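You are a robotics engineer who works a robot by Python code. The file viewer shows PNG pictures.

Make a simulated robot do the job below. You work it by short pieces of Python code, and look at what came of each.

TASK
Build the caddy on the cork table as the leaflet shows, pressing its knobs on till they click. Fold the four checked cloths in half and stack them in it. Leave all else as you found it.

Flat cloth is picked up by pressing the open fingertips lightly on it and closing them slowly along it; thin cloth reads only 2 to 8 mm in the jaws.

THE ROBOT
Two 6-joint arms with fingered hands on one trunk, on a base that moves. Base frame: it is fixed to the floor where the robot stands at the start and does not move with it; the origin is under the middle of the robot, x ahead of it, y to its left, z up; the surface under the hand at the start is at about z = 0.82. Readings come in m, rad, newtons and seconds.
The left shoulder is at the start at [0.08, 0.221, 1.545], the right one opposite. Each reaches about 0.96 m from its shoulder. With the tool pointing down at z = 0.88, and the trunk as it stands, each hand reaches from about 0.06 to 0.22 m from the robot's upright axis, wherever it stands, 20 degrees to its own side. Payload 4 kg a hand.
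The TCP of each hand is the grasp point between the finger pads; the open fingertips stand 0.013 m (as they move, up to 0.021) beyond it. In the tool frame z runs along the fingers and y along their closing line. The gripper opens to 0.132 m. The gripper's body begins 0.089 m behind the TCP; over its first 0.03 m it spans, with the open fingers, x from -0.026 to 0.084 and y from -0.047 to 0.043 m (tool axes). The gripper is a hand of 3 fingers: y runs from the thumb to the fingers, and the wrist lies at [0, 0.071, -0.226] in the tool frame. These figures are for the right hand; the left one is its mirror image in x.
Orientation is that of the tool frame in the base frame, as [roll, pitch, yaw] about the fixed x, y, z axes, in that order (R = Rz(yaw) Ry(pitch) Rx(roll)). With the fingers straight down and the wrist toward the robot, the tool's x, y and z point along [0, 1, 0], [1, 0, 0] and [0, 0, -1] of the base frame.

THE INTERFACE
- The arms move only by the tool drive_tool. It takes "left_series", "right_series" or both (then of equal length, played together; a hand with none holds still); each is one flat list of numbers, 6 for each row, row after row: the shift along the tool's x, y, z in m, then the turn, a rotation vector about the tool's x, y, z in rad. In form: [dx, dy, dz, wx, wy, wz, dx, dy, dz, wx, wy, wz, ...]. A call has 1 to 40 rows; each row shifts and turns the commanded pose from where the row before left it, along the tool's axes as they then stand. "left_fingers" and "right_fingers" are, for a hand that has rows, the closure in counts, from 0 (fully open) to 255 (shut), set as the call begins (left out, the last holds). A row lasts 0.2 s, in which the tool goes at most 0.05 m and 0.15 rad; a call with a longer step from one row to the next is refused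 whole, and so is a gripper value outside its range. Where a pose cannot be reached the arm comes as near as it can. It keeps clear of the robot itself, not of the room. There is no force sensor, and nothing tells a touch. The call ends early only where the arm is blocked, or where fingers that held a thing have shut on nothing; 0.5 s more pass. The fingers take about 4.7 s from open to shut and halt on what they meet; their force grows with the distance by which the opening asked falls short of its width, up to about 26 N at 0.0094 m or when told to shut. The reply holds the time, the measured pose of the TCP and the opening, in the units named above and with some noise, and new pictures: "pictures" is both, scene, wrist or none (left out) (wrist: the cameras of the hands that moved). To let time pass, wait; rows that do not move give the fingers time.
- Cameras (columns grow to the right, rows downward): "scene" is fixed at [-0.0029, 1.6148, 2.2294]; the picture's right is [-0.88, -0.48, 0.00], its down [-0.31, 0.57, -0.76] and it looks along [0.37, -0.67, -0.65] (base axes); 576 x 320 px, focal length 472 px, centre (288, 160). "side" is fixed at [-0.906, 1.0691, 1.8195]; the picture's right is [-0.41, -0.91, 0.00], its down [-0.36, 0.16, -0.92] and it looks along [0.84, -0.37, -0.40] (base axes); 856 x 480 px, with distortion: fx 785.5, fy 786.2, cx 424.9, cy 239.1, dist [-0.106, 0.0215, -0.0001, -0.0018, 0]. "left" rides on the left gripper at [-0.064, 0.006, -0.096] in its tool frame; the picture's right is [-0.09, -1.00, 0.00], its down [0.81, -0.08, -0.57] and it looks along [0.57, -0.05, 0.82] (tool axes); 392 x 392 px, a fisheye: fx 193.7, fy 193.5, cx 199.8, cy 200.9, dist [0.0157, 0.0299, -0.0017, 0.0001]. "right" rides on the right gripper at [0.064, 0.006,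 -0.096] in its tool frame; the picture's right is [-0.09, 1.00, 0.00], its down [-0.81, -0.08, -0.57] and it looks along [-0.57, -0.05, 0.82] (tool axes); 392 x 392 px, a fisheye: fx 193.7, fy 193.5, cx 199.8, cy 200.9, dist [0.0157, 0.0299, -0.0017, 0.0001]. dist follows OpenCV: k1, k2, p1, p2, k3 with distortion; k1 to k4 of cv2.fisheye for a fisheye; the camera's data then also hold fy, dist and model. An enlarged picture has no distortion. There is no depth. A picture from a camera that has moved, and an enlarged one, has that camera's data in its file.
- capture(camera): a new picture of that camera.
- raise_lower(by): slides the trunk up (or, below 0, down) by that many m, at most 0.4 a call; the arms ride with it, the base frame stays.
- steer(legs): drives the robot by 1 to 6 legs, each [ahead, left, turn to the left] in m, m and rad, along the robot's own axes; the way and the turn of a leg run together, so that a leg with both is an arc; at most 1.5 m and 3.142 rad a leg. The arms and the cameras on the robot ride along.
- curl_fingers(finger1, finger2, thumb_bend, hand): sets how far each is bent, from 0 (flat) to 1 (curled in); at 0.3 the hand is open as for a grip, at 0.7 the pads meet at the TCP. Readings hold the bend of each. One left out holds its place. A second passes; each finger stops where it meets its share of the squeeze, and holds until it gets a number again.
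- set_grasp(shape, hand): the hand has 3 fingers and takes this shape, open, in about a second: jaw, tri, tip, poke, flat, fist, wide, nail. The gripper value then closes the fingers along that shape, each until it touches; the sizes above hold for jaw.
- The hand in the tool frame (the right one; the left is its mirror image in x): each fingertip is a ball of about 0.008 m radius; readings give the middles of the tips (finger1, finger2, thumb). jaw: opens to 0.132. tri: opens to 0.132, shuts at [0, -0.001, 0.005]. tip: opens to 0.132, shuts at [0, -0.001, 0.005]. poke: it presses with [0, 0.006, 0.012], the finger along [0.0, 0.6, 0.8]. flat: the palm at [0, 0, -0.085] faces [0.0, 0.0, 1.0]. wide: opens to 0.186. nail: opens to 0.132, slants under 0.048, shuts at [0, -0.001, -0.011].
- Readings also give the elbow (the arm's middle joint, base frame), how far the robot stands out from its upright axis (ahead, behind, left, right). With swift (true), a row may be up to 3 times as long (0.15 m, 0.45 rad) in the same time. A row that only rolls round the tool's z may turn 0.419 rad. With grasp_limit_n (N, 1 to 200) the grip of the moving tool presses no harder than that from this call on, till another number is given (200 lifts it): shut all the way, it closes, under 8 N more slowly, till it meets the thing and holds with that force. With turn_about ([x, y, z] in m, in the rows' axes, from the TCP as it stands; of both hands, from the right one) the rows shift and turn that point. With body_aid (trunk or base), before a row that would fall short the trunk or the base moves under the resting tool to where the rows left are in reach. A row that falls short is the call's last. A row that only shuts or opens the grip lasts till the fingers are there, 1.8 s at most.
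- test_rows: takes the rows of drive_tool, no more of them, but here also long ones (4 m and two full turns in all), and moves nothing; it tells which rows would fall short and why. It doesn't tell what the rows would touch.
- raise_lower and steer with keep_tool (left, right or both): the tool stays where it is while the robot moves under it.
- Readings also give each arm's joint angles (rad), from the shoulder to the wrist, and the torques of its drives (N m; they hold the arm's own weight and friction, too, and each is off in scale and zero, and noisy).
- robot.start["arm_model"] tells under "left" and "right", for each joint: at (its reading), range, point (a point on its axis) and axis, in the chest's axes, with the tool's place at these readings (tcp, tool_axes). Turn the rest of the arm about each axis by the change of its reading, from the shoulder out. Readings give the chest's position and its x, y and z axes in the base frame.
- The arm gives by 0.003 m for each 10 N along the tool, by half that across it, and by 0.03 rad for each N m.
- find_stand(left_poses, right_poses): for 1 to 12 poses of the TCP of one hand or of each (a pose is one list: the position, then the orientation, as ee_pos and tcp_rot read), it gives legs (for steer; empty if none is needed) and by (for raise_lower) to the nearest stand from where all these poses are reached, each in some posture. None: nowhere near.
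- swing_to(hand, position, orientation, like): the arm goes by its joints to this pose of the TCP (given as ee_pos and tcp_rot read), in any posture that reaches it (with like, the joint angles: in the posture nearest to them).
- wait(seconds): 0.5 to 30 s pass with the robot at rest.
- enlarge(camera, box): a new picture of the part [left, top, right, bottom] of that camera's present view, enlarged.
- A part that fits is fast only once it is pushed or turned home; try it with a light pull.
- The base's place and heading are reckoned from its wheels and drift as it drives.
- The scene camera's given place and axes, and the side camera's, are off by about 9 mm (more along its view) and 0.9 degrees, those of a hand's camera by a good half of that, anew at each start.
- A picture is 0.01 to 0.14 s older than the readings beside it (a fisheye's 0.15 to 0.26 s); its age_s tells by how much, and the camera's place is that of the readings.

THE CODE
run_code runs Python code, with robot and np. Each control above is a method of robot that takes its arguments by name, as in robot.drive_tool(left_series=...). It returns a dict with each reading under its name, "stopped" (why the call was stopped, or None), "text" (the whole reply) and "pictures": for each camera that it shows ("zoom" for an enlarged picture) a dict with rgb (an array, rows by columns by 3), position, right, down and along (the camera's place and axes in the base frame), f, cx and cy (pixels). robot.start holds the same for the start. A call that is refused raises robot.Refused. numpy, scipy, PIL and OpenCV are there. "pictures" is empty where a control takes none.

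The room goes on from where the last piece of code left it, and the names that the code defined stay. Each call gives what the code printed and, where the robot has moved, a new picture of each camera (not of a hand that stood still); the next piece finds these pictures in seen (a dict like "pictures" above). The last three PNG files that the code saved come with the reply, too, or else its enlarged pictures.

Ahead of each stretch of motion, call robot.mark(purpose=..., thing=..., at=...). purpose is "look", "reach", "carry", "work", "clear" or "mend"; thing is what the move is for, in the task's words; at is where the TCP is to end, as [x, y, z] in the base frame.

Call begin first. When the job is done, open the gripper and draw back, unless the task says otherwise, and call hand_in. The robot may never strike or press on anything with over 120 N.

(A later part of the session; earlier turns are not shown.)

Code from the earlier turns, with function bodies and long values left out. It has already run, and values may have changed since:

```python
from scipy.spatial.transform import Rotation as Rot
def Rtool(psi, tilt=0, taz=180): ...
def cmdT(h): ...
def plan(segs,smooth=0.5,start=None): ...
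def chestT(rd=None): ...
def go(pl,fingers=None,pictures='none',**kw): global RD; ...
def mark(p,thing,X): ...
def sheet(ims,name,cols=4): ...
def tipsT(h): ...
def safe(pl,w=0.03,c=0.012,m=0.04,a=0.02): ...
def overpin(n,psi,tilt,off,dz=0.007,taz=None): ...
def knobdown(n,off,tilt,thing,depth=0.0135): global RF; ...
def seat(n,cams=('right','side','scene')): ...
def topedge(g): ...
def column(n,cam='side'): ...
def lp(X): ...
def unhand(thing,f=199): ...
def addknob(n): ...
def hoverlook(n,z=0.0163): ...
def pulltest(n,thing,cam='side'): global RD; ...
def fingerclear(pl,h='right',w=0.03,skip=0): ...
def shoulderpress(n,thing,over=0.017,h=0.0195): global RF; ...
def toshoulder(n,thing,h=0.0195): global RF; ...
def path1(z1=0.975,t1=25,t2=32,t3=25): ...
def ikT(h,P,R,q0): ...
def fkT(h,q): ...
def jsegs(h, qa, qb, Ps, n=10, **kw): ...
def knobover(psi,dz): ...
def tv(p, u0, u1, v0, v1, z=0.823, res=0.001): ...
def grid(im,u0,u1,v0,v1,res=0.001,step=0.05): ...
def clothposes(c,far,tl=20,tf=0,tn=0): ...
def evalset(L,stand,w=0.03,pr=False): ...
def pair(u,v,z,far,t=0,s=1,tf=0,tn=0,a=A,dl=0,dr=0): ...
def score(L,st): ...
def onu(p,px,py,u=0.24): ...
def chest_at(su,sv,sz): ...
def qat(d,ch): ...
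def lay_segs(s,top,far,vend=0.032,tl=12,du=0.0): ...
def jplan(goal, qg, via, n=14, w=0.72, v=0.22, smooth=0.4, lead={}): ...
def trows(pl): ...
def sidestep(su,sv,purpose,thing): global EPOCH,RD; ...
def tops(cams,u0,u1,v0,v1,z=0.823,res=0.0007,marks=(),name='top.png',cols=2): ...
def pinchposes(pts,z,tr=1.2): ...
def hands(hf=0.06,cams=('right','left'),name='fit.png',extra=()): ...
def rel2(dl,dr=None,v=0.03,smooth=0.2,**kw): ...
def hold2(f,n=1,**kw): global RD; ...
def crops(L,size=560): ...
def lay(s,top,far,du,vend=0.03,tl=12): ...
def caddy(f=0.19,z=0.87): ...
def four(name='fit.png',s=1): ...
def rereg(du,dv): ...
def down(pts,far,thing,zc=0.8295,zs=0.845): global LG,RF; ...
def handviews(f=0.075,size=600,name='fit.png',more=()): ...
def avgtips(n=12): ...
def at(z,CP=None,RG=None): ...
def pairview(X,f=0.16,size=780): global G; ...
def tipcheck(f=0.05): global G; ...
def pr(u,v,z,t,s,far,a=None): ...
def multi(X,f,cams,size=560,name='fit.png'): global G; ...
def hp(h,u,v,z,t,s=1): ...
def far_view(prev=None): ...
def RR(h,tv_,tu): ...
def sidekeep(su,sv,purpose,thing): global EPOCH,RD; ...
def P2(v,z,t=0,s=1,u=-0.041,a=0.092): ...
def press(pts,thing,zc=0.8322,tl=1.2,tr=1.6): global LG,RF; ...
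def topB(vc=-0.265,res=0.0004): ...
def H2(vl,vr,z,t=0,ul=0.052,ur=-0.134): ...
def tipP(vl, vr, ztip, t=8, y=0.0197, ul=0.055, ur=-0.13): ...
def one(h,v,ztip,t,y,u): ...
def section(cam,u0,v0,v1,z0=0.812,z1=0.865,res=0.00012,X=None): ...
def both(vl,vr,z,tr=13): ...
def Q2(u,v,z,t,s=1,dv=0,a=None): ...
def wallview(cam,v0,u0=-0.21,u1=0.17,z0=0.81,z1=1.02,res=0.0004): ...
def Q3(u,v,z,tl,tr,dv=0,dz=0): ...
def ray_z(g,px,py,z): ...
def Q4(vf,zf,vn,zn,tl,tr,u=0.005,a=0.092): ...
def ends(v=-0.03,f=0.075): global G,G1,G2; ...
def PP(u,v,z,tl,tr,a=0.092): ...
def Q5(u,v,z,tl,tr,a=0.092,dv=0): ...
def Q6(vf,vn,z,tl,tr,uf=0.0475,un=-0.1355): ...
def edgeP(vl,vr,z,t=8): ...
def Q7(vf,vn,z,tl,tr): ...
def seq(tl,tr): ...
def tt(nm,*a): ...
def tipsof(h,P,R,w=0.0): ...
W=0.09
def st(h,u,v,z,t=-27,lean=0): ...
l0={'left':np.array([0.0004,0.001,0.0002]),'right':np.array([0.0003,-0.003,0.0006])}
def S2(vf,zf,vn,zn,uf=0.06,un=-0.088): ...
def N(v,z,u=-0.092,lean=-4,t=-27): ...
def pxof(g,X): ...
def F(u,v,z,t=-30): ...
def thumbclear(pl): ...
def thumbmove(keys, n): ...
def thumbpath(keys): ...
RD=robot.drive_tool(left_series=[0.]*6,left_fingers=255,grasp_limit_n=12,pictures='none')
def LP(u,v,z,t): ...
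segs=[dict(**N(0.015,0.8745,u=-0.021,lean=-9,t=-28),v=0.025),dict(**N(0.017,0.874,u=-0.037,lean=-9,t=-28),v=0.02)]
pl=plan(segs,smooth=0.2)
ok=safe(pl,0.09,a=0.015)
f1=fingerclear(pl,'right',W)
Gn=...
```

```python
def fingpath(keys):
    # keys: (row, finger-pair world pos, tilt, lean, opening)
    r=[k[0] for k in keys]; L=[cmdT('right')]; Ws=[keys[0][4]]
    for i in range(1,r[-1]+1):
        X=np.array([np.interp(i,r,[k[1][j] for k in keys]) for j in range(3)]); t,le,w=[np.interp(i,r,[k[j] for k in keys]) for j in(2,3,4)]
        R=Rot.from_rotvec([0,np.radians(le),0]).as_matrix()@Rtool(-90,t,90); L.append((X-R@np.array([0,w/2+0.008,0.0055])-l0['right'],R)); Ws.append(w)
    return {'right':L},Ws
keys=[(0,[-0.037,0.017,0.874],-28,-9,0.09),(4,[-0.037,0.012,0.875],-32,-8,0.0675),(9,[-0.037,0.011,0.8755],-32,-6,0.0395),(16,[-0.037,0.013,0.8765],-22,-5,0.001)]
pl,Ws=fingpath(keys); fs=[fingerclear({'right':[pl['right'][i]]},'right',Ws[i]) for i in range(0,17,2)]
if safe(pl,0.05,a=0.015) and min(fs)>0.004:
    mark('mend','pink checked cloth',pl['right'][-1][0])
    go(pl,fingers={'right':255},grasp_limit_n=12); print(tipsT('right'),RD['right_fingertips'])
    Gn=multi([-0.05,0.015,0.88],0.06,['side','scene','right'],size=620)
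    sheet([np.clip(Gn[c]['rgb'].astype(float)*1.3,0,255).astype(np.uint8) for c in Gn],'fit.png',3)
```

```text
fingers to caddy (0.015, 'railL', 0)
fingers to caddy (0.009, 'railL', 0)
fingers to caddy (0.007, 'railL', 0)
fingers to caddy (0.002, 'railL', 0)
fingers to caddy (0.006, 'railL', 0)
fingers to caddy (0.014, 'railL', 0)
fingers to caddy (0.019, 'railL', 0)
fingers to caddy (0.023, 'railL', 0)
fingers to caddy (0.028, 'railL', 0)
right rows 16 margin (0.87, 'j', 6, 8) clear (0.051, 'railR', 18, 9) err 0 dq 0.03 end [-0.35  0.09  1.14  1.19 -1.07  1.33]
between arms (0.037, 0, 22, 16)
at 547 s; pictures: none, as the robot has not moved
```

```python
keys=[(0,[-0.037,0.017,0.874],-28,-9,0.09),(4,[-0.037,0.011,0.8755],-36,-8,0.0675),(8,[-0.037,0.009,0.876],-37,-6,0.045),(11,[-0.037,0.010,0.876],-31,-5,0.028),(16,[-0.037,0.013,0.8765],-22,-5,0.001)]
pl,Ws=fingpath(keys); fs=[fingerclear({'right':[pl['right'][i]]},'right',Ws[i]+0.004) for i in range(0,17,2)]
if safe(pl,0.05,a=0.015) and min(fs)>0.005:
    mark('mend','pink checked cloth',pl['right'][-1][0])
    go(pl,fingers={'right':255},grasp_limit_n=12); print(tipsT('right'),RD['right_fingertips'])
    Gn=multi([-0.05,0.015,0.88],0.06,['side','scene','right'],size=620)
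    sheet([np.clip(Gn[c]['rgb'].astype(float)*1.3,0,255).astype(np.uint8) for c in Gn],'fit.png',3)
```

```text
fingers to caddy (0.017, 'railL', 0)
fingers to caddy (0.013, 'railL', 0)
fingers to caddy (0.013, 'railL', 0)
fingers to caddy (0.009, 'railL', 0)
fingers to caddy (0.011, 'railL', 0)
fingers to caddy (0.015, 'railL', 0)
fingers to caddy (0.021, 'railL', 0)
fingers to caddy (0.023, 'railL', 0)
fingers to caddy (0.027, 'railL', 0)
right rows 16 margin (0.8, 'j', 6, 8) clear (0.044, 'railR', 18, 8) err 0 dq 0.04 end [-0.35  0.09  1.14  1.19 -1.07  1.33]
between arms (0.037, 0, 22, 16)
right T [-0.0377  0.0188  0.8852] off cmd mm [ 0.3 -3.   1. ] deg [ 0.09 -0.21 -0.02] w 0.0 tq [-0.92, 10.21, -0.3, 5.02, 0.47, -0.05, 0.18]
[[-0.0253  0.0159  0.8775]
 [-0.0491  0.016   0.8759]
 [-0.0377  0.0296  0.8828]] [[0.0117, 0.006, 0.0071], [-0.0122, 0.0057, 0.0066], [-0.0002, -0.0091, 0.0063]]
at 551 s; pictures: scene, right, side, fit.png
```

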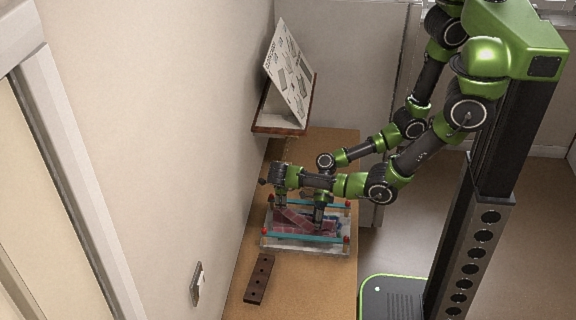

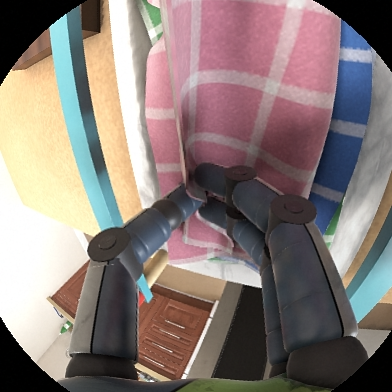

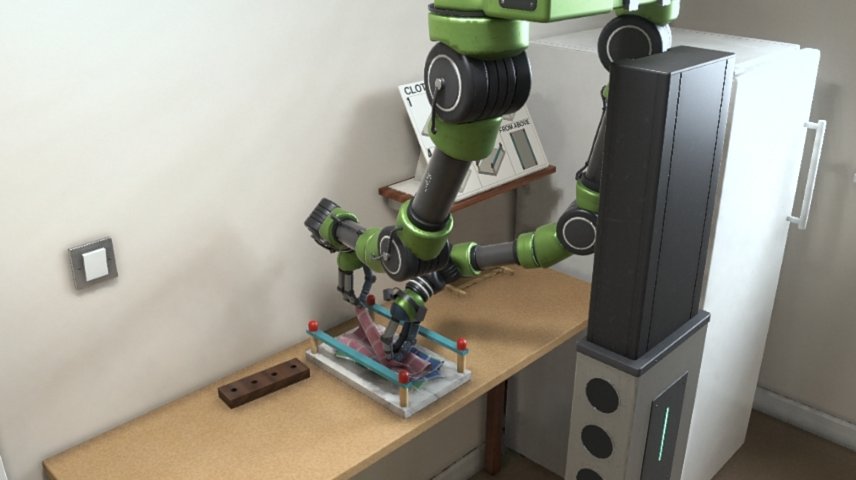

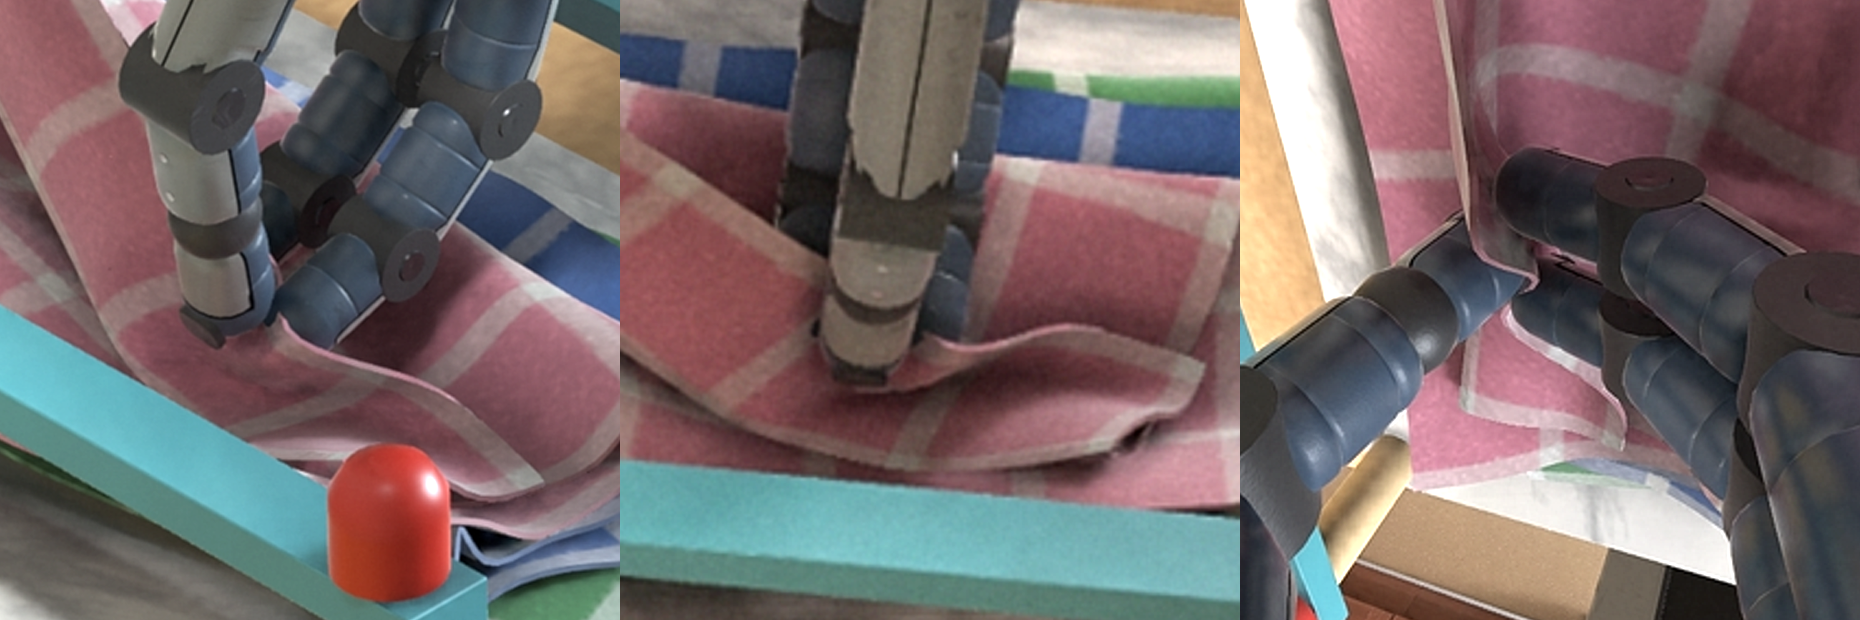

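```python
def RP(u,v,z,t,lean=-4): return {'right':(np.array([u,v,z])-l0['right'],Rot.from_rotvec([0,np.radians(lean),0]).as_matrix()@Rtool(-90,t,90))}
segs=[dict(**RP(-0.044,0.014,0.912,-14),**LP(0.099,-0.004,0.966,2),v=0.035),dict(**RP(-0.052,-0.008,0.955,-5),**LP(0.104,-0.012,0.960,2),v=0.04)]
pl=plan(segs,smooth=0.4)
print([round(float(np.linalg.norm(a[0]-b[0])),3) for a,b in zip(pl['left'],pl['right'])])
if safe(pl,0.005,a=0.015):
    mark('mend','pink checked cloth',pl['right'][-1][0])
    go(pl)
    Gn=multi([-0.06,0.0,0.905],0.08,['side','scene','right'],size=620); A1=[Gn[c]['rgb'] for c in Gn]
    Gm=multi([0.07,-0.01,0.91],0.08,['side','scene','left'],size=620); A2=[Gm[c]['rgb'] for c in Gm]
    sheet([np.clip(a.astype(float)*1.3,0,255).astype(np.uint8) for a in A1+A2],'fit.png',3)
```

```text
[0.159, 0.159, 0.158, 0.156, 0.155, 0.154, 0.154, 0.153, 0.153, 0.153, 0.154, 0.155, 0.156, 0.156]
left rows 13 margin (0.63, 'j', 6, 0) clear (0.047, 'wall', 22, 13) err 0 dq 0.01 end [-0.22  0.44  1.01  0.74 -1.33  1.65]
right rows 13 margin (0.79, 'j', 6, 13) clear (0.053, 'railR', 18, 0) err 0 dq 0.06 end [-0.45  0.01  1.56  0.72 -1.21  1.85]
between arms (0.029, 21, 22, 12)
left T [ 0.1026 -0.0118  0.9601] off cmd mm [-0.9 -0.4 -0.1] deg [ 0.3  -0.12 -0.23] w 0.0 tq [0.45, 19.39, -0.54, 7.09, 0.6, 0.55, -0.22]
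right T [-0.0526 -0.0079  0.9555] off cmd mm [-0.3 -2.9  1.1] deg [ 0.02 -0.3  -0.03] w 0.0 tq [-2.11, 9.43, -0.3, 5.12, 0.6, -0.07, 0.3]
at 554 s; pictures: scene, right, left, side, fit.png
```

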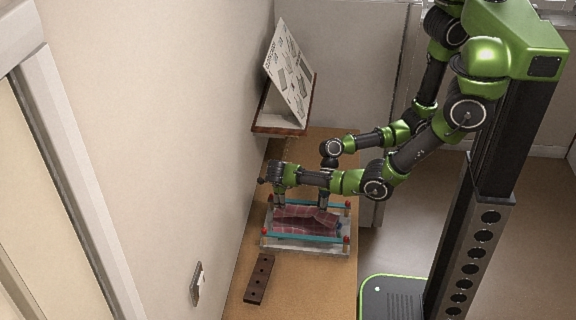

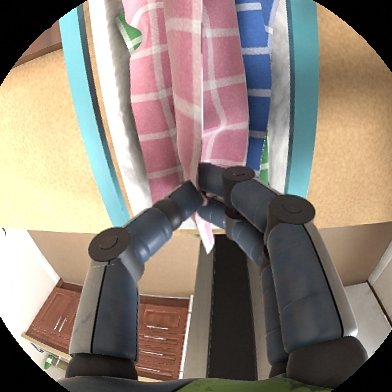

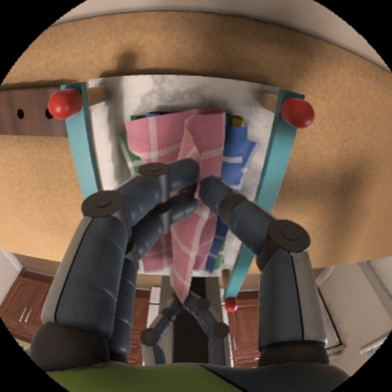

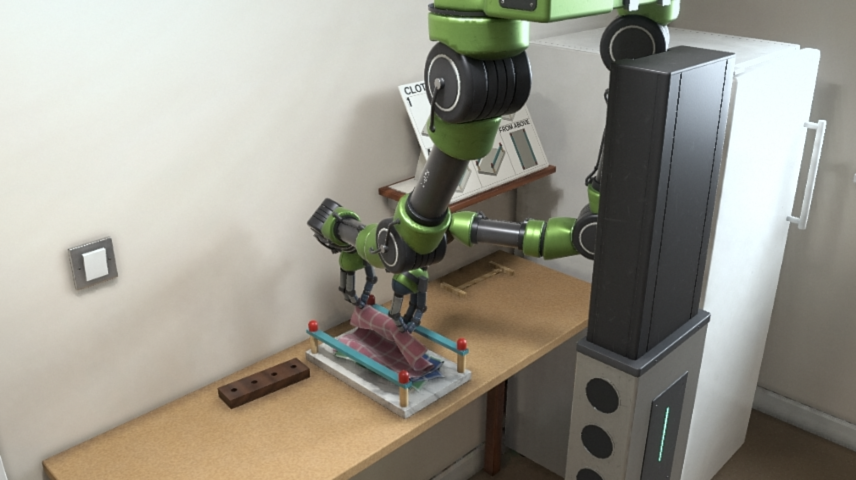

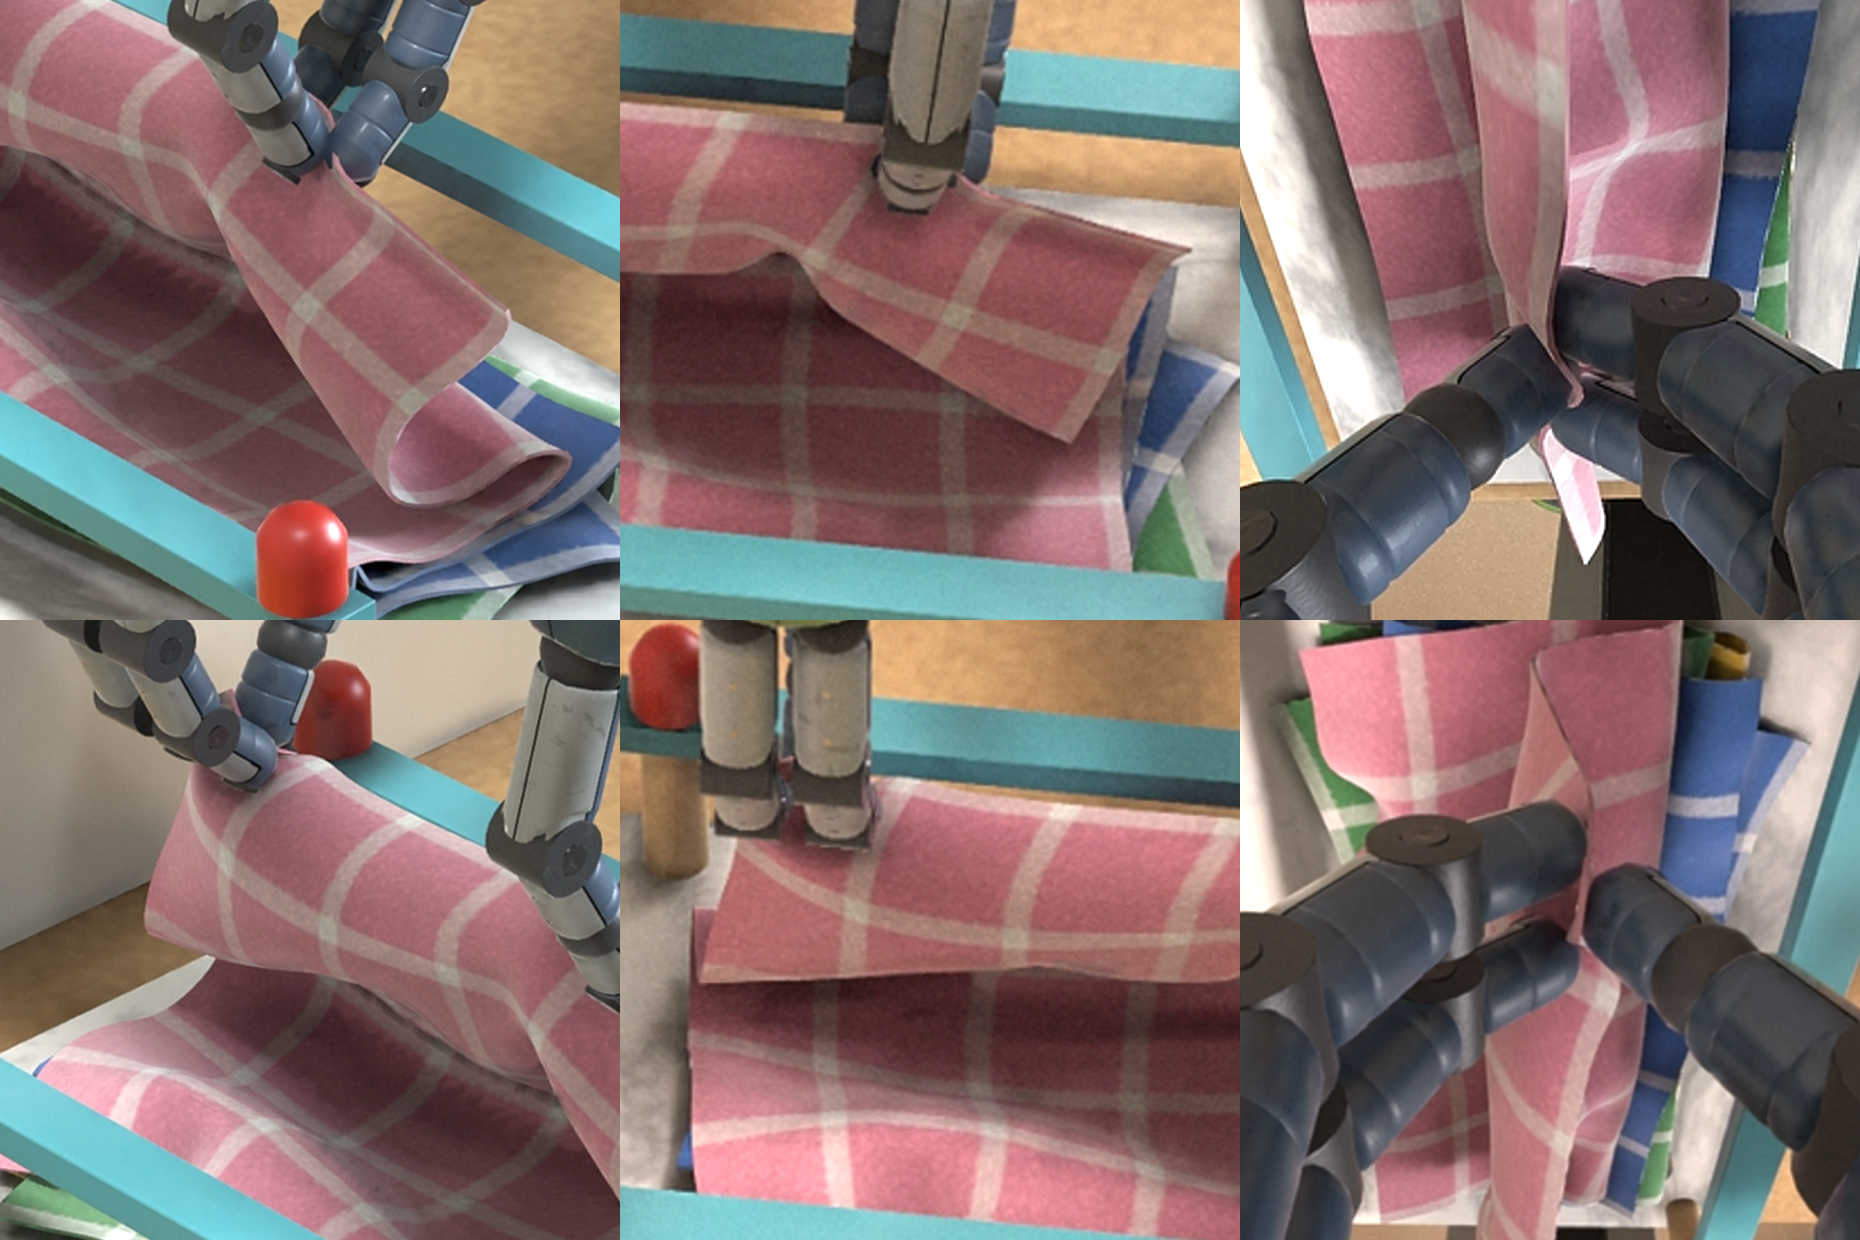

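```python
def B2(vf,zf,vn,zn,tl,tr,uf=0.114,un=-0.044,lean=-4): return {**LP(uf,vf,zf,tl),**RP(un,vn,zn,tr,lean)}
segs=[dict(**B2(-0.045,0.990,-0.045,0.995,4,0,0.111,-0.046),v=0.05),dict(**B2(-0.076,0.974,-0.077,0.979,4,2),v=0.05),dict(**B2(-0.076,0.964,-0.077,0.968,6,5),v=0.03),
      dict(**B2(-0.045,0.956,-0.045,0.958,16,15),v=0.045,w=0.35),dict(**B2(-0.008,0.940,-0.008,0.941,26,25),v=0.045,w=0.35)]
pl=plan(segs,smooth=0.4)
print([round(float(np.linalg.norm(a[0]-b[0])),3) for a,b in zip(pl['left'],pl['right'])][::3])
ok=safe(pl,0.002,a=0.015); f1=fingerclear(pl,'right',0.002); f2=fingerclear(pl,'left',0.002)
rest=[B2(0.018,0.916,0.018,0.914,24,23),B2(0.03,0.902,0.03,0.90,11,10),B2(0.036,0.892,0.036,0.889,-2,-3)]
for d in rest:
    print(evalset([('x',d)],(*chestT()[0][:2],0,chestT()[0][2]),0.002)); fingerclear({'left':[d['left']]},'left',0.002); fingerclear({'right':[d['right']]},'right',0.002)
def look2(v=0.0,z=0.89):
    global Gn,Gm
    Gn=multi([-0.07,v,z],0.08,['side','scene','right'],size=620); A1=[Gn[c]['rgb'] for c in Gn]
    Gm=multi([0.08,v,z],0.08,['side','scene','left'],size=620); A2=[Gm[c]['rgb'] for c in Gm]
    sheet([np.clip(a.astype(float)*1.3,0,255).astype(np.uint8) for a in A1+A2],'fit.png',3)
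    tops(['left','right'],-0.17,0.17,-0.11,0.11,z=0.875,res=0.0003,cols=2)
if ok and min(f1,f2)>0.006:
    mark('work','pink checked cloth',pl['right'][-1][0])
    go(pl); look2(-0.005,0.895)
```

```text
[0.156, 0.156, 0.157, 0.157, 0.158, 0.158, 0.158, 0.158]
left rows 22 margin (0.54, 'j', 4, 22) clear (0.037, 'wall', 22, 12) err 0 dq 0.06 end [-0.05  0.56  0.58  1.2  -1.36  1.19]
right rows 22 margin (0.62, 'j', 6, 8) clear (0.064, 'shelf', 44, 11) err 0 dq 0.05 end [-0.68  0.21  1.32  0.16 -1.31  2.22]
between arms (0.028, 21, 22, 4)
fingers to caddy (0.047, 'railL', 22)
fingers to caddy (0.027, 'postH1', 13)
(0.17, (0.038, 'wall', 22), 0.028, 0.0)
fingers to caddy (0.004, 'postH2', 0)
fingers to caddy (0.015, 'railL', 0)
(0.51, (0.038, 'wall', 22), 0.029, 0.0)
fingers to caddy (0.003, 'postH2', 0)
fingers to caddy (0.008, 'railL', 0)
(0.56, (0.038, 'wall', 22), 0.029, 0.0)
fingers to caddy (0.003, 'postH2', 0)
fingers to caddy (0.005, 'railL', 0)
left T [ 0.1135 -0.007   0.9404] off cmd mm [-0.   0.4  0.2] deg [ 0.12 -0.29 -0.34] w 0.0 tq [1.08, 20.61, -0.32, 6.22, 1.11, 0.4, -0.35]
right T [-0.044  -0.0083  0.9416] off cmd mm [ 0.3 -3.3  1.2] deg [ 0.21 -0.3   0.04] w 0.0 tq [-2.47, 12.53, -0.26, 4.56, 0.41, -0.14, 0.41]
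at 561 s; pictures: scene, right, left, side, fit.png, top.png
```

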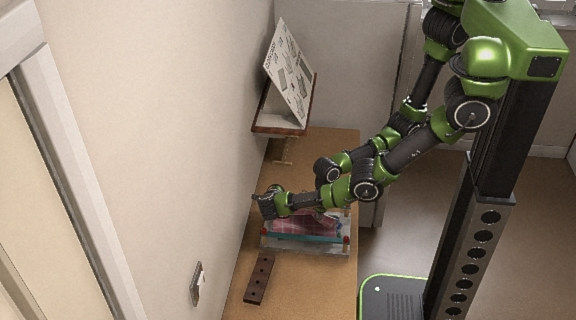

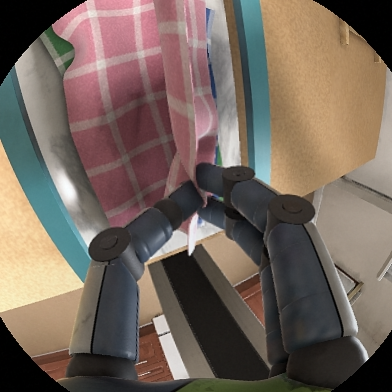

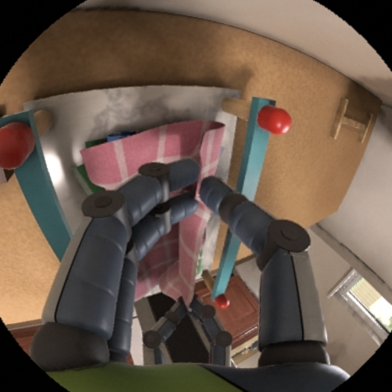

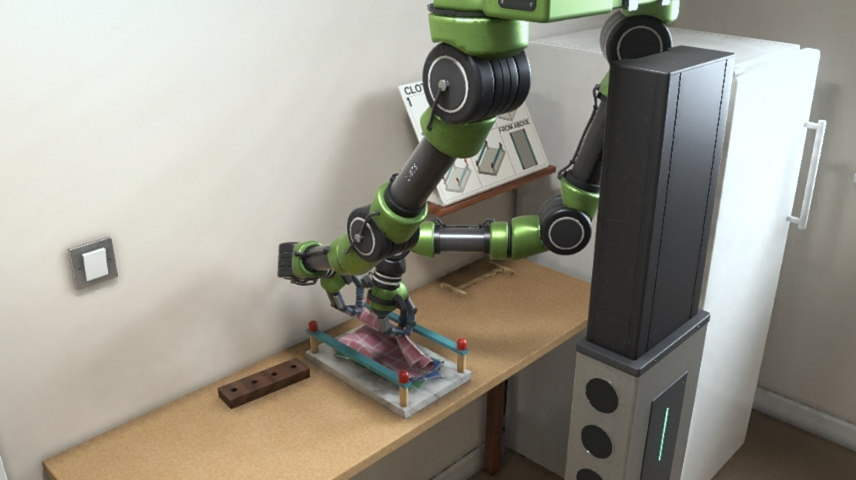

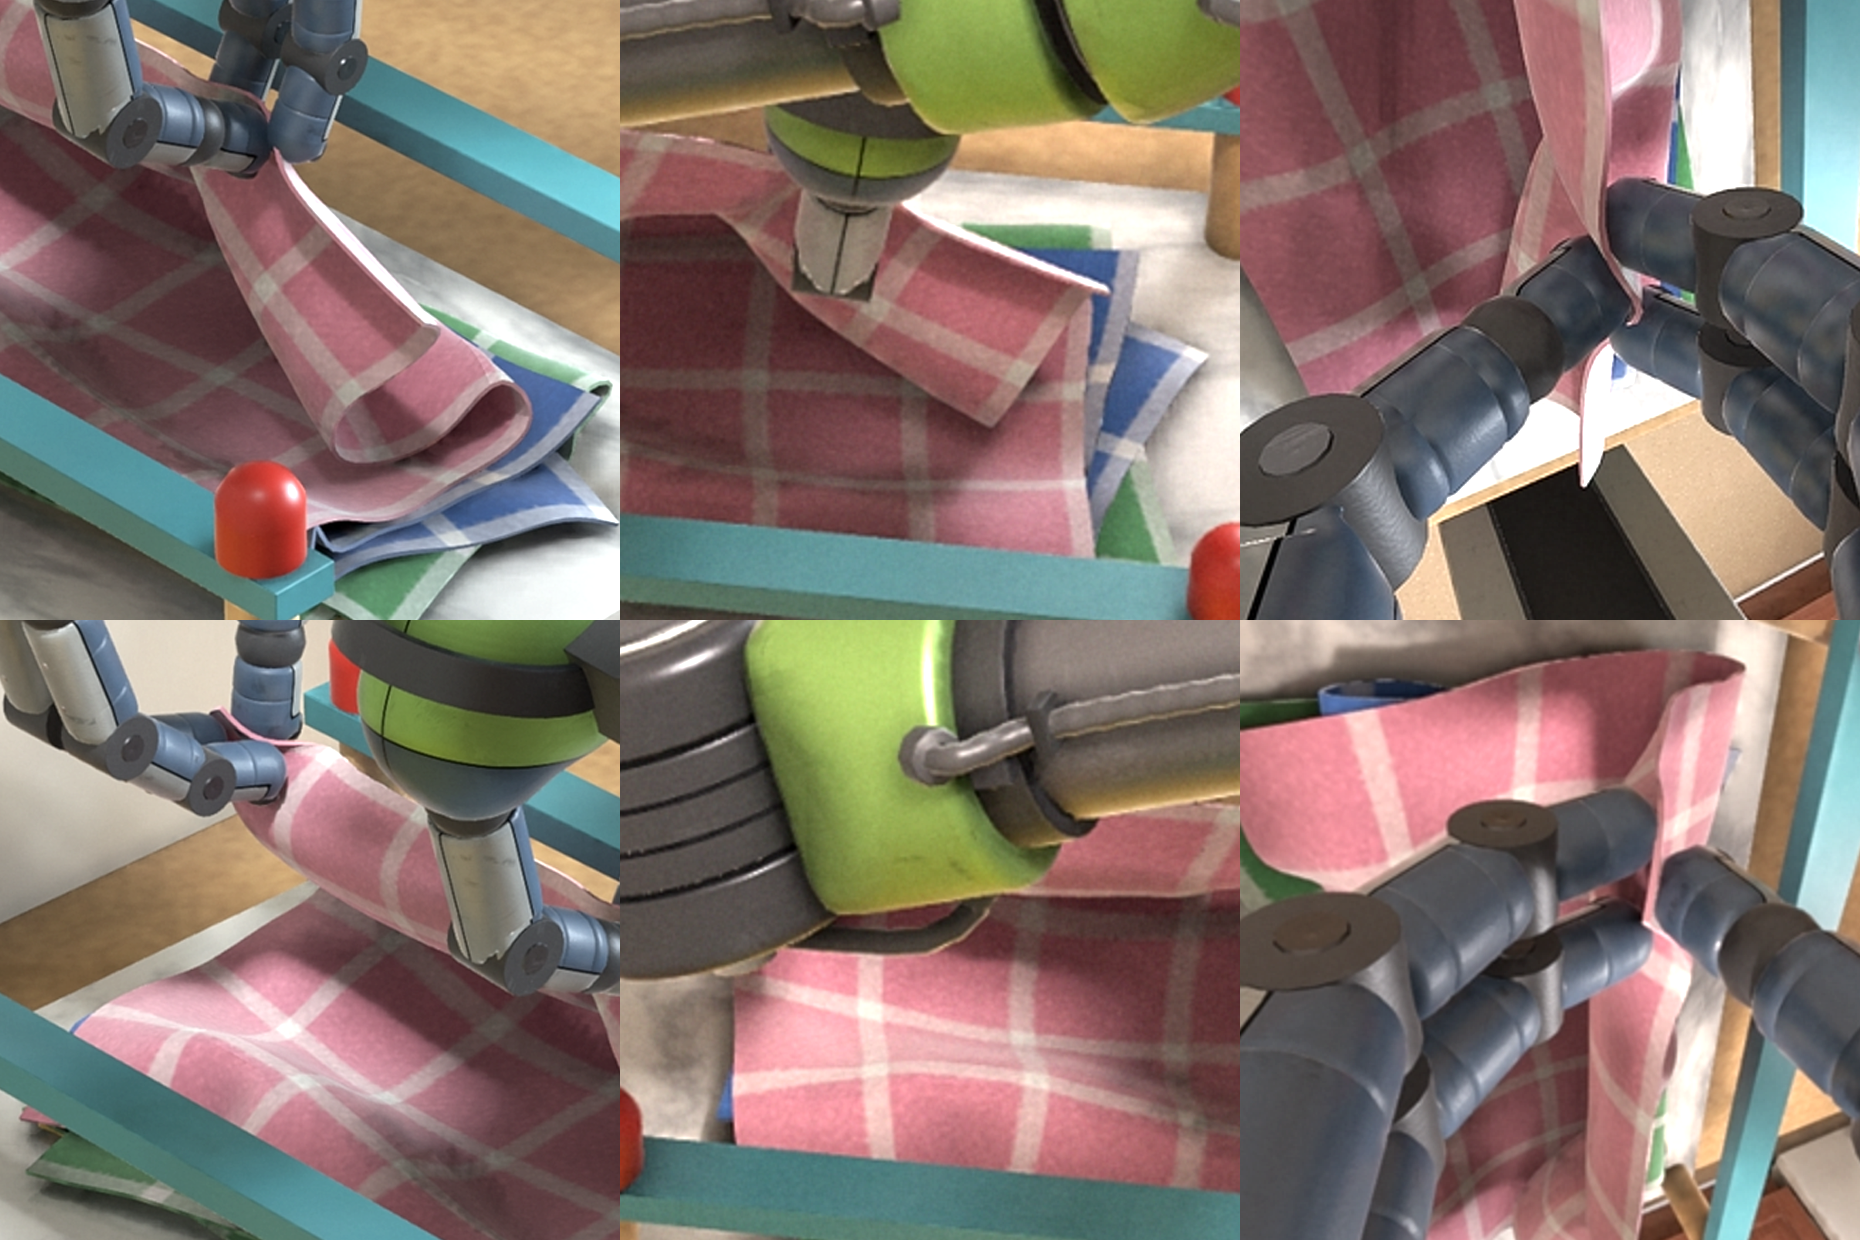

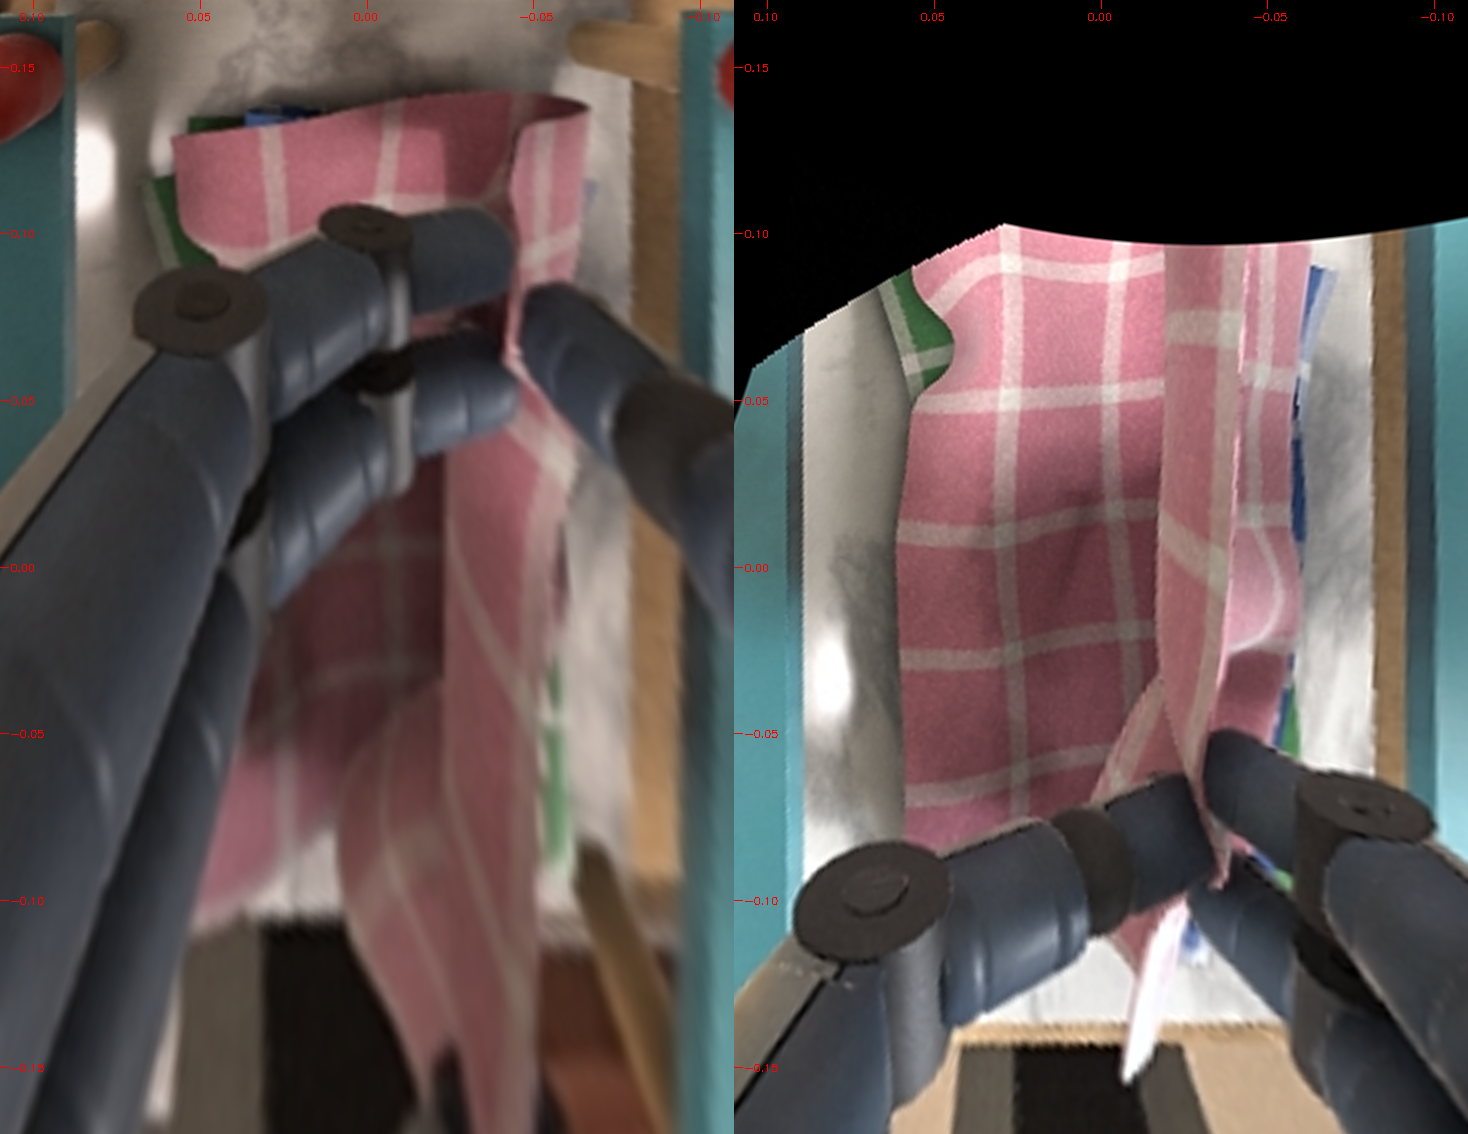

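```python
G=Gn
tt('near corner',('side',440,330),('scene',1110,292),('right',1586,487))
tt('s5 edge',('side',345,400),('scene',1025,385))
tt('s5 l5',('side',262,287),('scene',868,322))
tt('S extreme',('side',333,440),('scene',992,425))
tt('s4 edge',('side',430,445))  if False else None
tt('bottom s2 l5',('side',262,425),('scene',918,382)) if False else None
tt('bottom s2 l4',('side',130,345),('scene',757,380)) if False else None
G=Gm; o=620
tt('bottom s2 l1',('side',215,968-o),('scene',870,1008-o),('left',1525,782-o))
tt('bottom s2 l2',('side',290,1028-o),('scene',1025,1042-o))
tt('bottom s1 l1',('side',180,1040-o),('scene',875,1070-o))
tt('bottom s1 l2',('side',300,1078-o),('scene',1032,1075-o))
Gn=multi([-0.105,-0.005,0.885],0.05,['side','scene','right'],size=620); A1=[Gn[c]['rgb'] for c in Gn]
Gm=multi([-0.02,0.0,0.875],0.06,['side','scene','right'],size=620); A2=[Gm[c]['rgb'] for c in Gm]
sheet([np.clip(a.astype(float)*1.5,0,255).astype(np.uint8) for a in A1+A2],'fit.png',3)
```

```text
near corner            [-0.1172 -0.0018  0.9111] [0.002, 0.0019, 0.0016]
s5 edge                [-0.0957  0.0082  0.885 ] [0.0003, 0.0003]
s5 l5                  [-0.0545 -0.0013  0.8952] [0.0019, 0.0019]
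S extreme              [-0.0883  0.0062  0.8678] [0.0013, 0.0013]
bottom s2 l1           [ 0.1055 -0.0023  0.8705] [0.0073, 0.0105, 0.0069]
bottom s2 l2           [0.0516 0.0271 0.8915] [0.0001, 0.0001]
bottom s1 l1           [0.0905 0.0292 0.8746] [0.0023, 0.0023]
bottom s1 l2           [0.05   0.0255 0.8771] [0.0004, 0.0004]
at 561 s; pictures: fit.png
```

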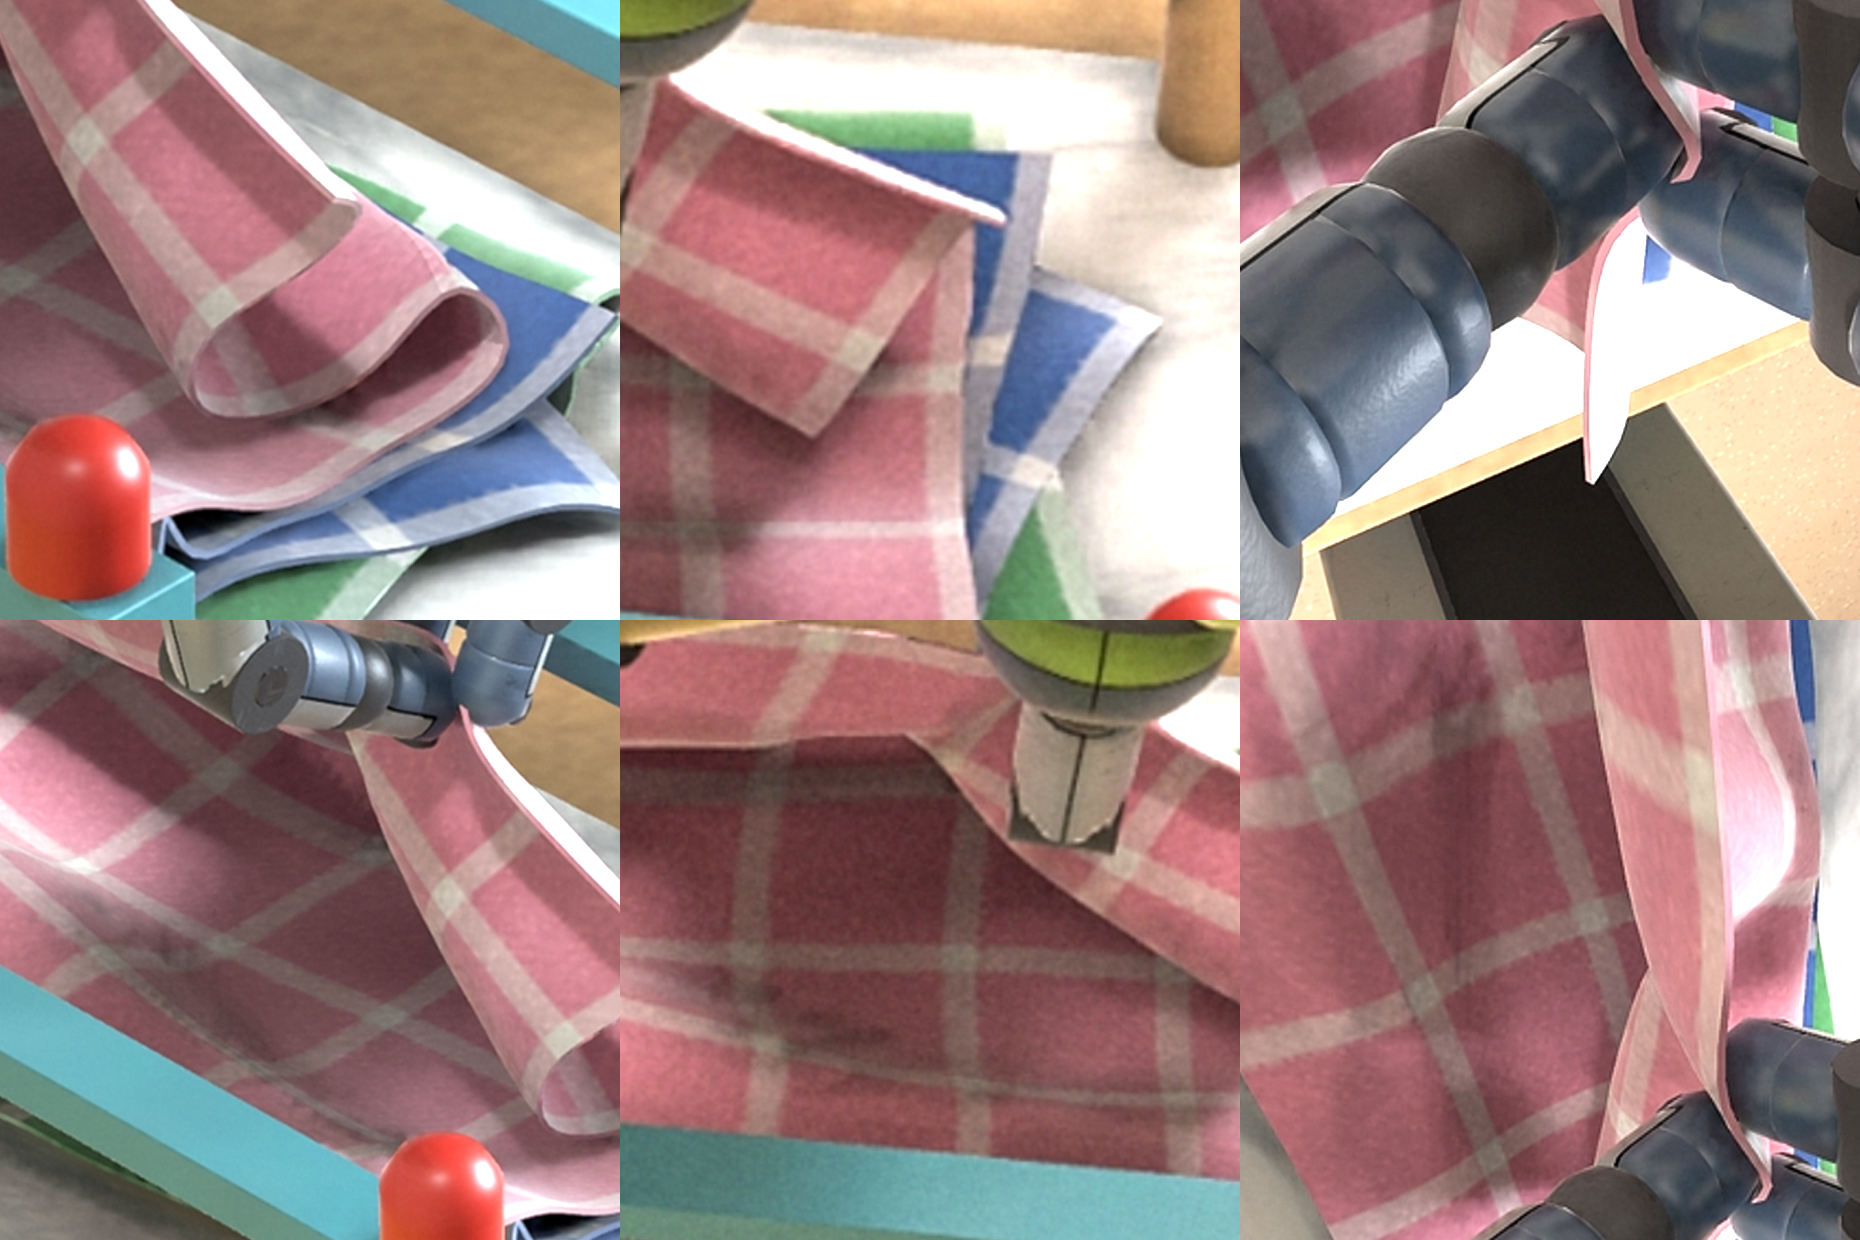

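```python
segs=[dict(**B2(0.010,0.926,0.012,0.926,25,27,0.109,-0.049),v=0.03),dict(**B2(0.020,0.916,0.023,0.915,22,25,0.108,-0.050),v=0.03)]
pl=plan(segs,smooth=0.3)
ok=safe(pl,0.002,a=0.015); f1=fingerclear(pl,'right',0.002); f2=fingerclear(pl,'left',0.002)
if ok and min(f1,f2)>0.006:
    mark('work','pink checked cloth',pl['right'][-1][0])
    go(pl); look2(0.005,0.885)
```

```text
left rows 9 margin (0.48, 'j', 4, 9) clear (0.037, 'wall', 22, 0) err 0 dq 0.02 end [-0.02  0.57  0.52  1.14 -1.33  1.15]
right rows 9 margin (0.69, 'j', 6, 0) clear (0.069, 'railL', 19, 9) err 0 dq 0.03 end [-0.74  0.27  1.16  0.16 -1.2   2.26]
between arms (0.025, 49, 27, 6)
fingers to caddy (0.012, 'railL', 9)
fingers to caddy (0.01, 'postH2', 8)
left T [0.1077 0.0214 0.9161] off cmd mm [ 0.2  0.8 -0.1] deg [ 0.02 -0.11 -0.11] w 0.0 tq [0.28, 19.59, -0.4, 6.9, 0.94, 0.62, -0.27]
right T [-0.0498  0.0233  0.9161] off cmd mm [ 0.5 -2.7  1.7] deg [-0.07 -0.07 -0.04] w 0.0 tq [-2.03, 12.59, -0.27, 4.86, 0.61, -0.16, 0.44]
at 565 s; pictures: scene, right, left, side, fit.png, top.png
```

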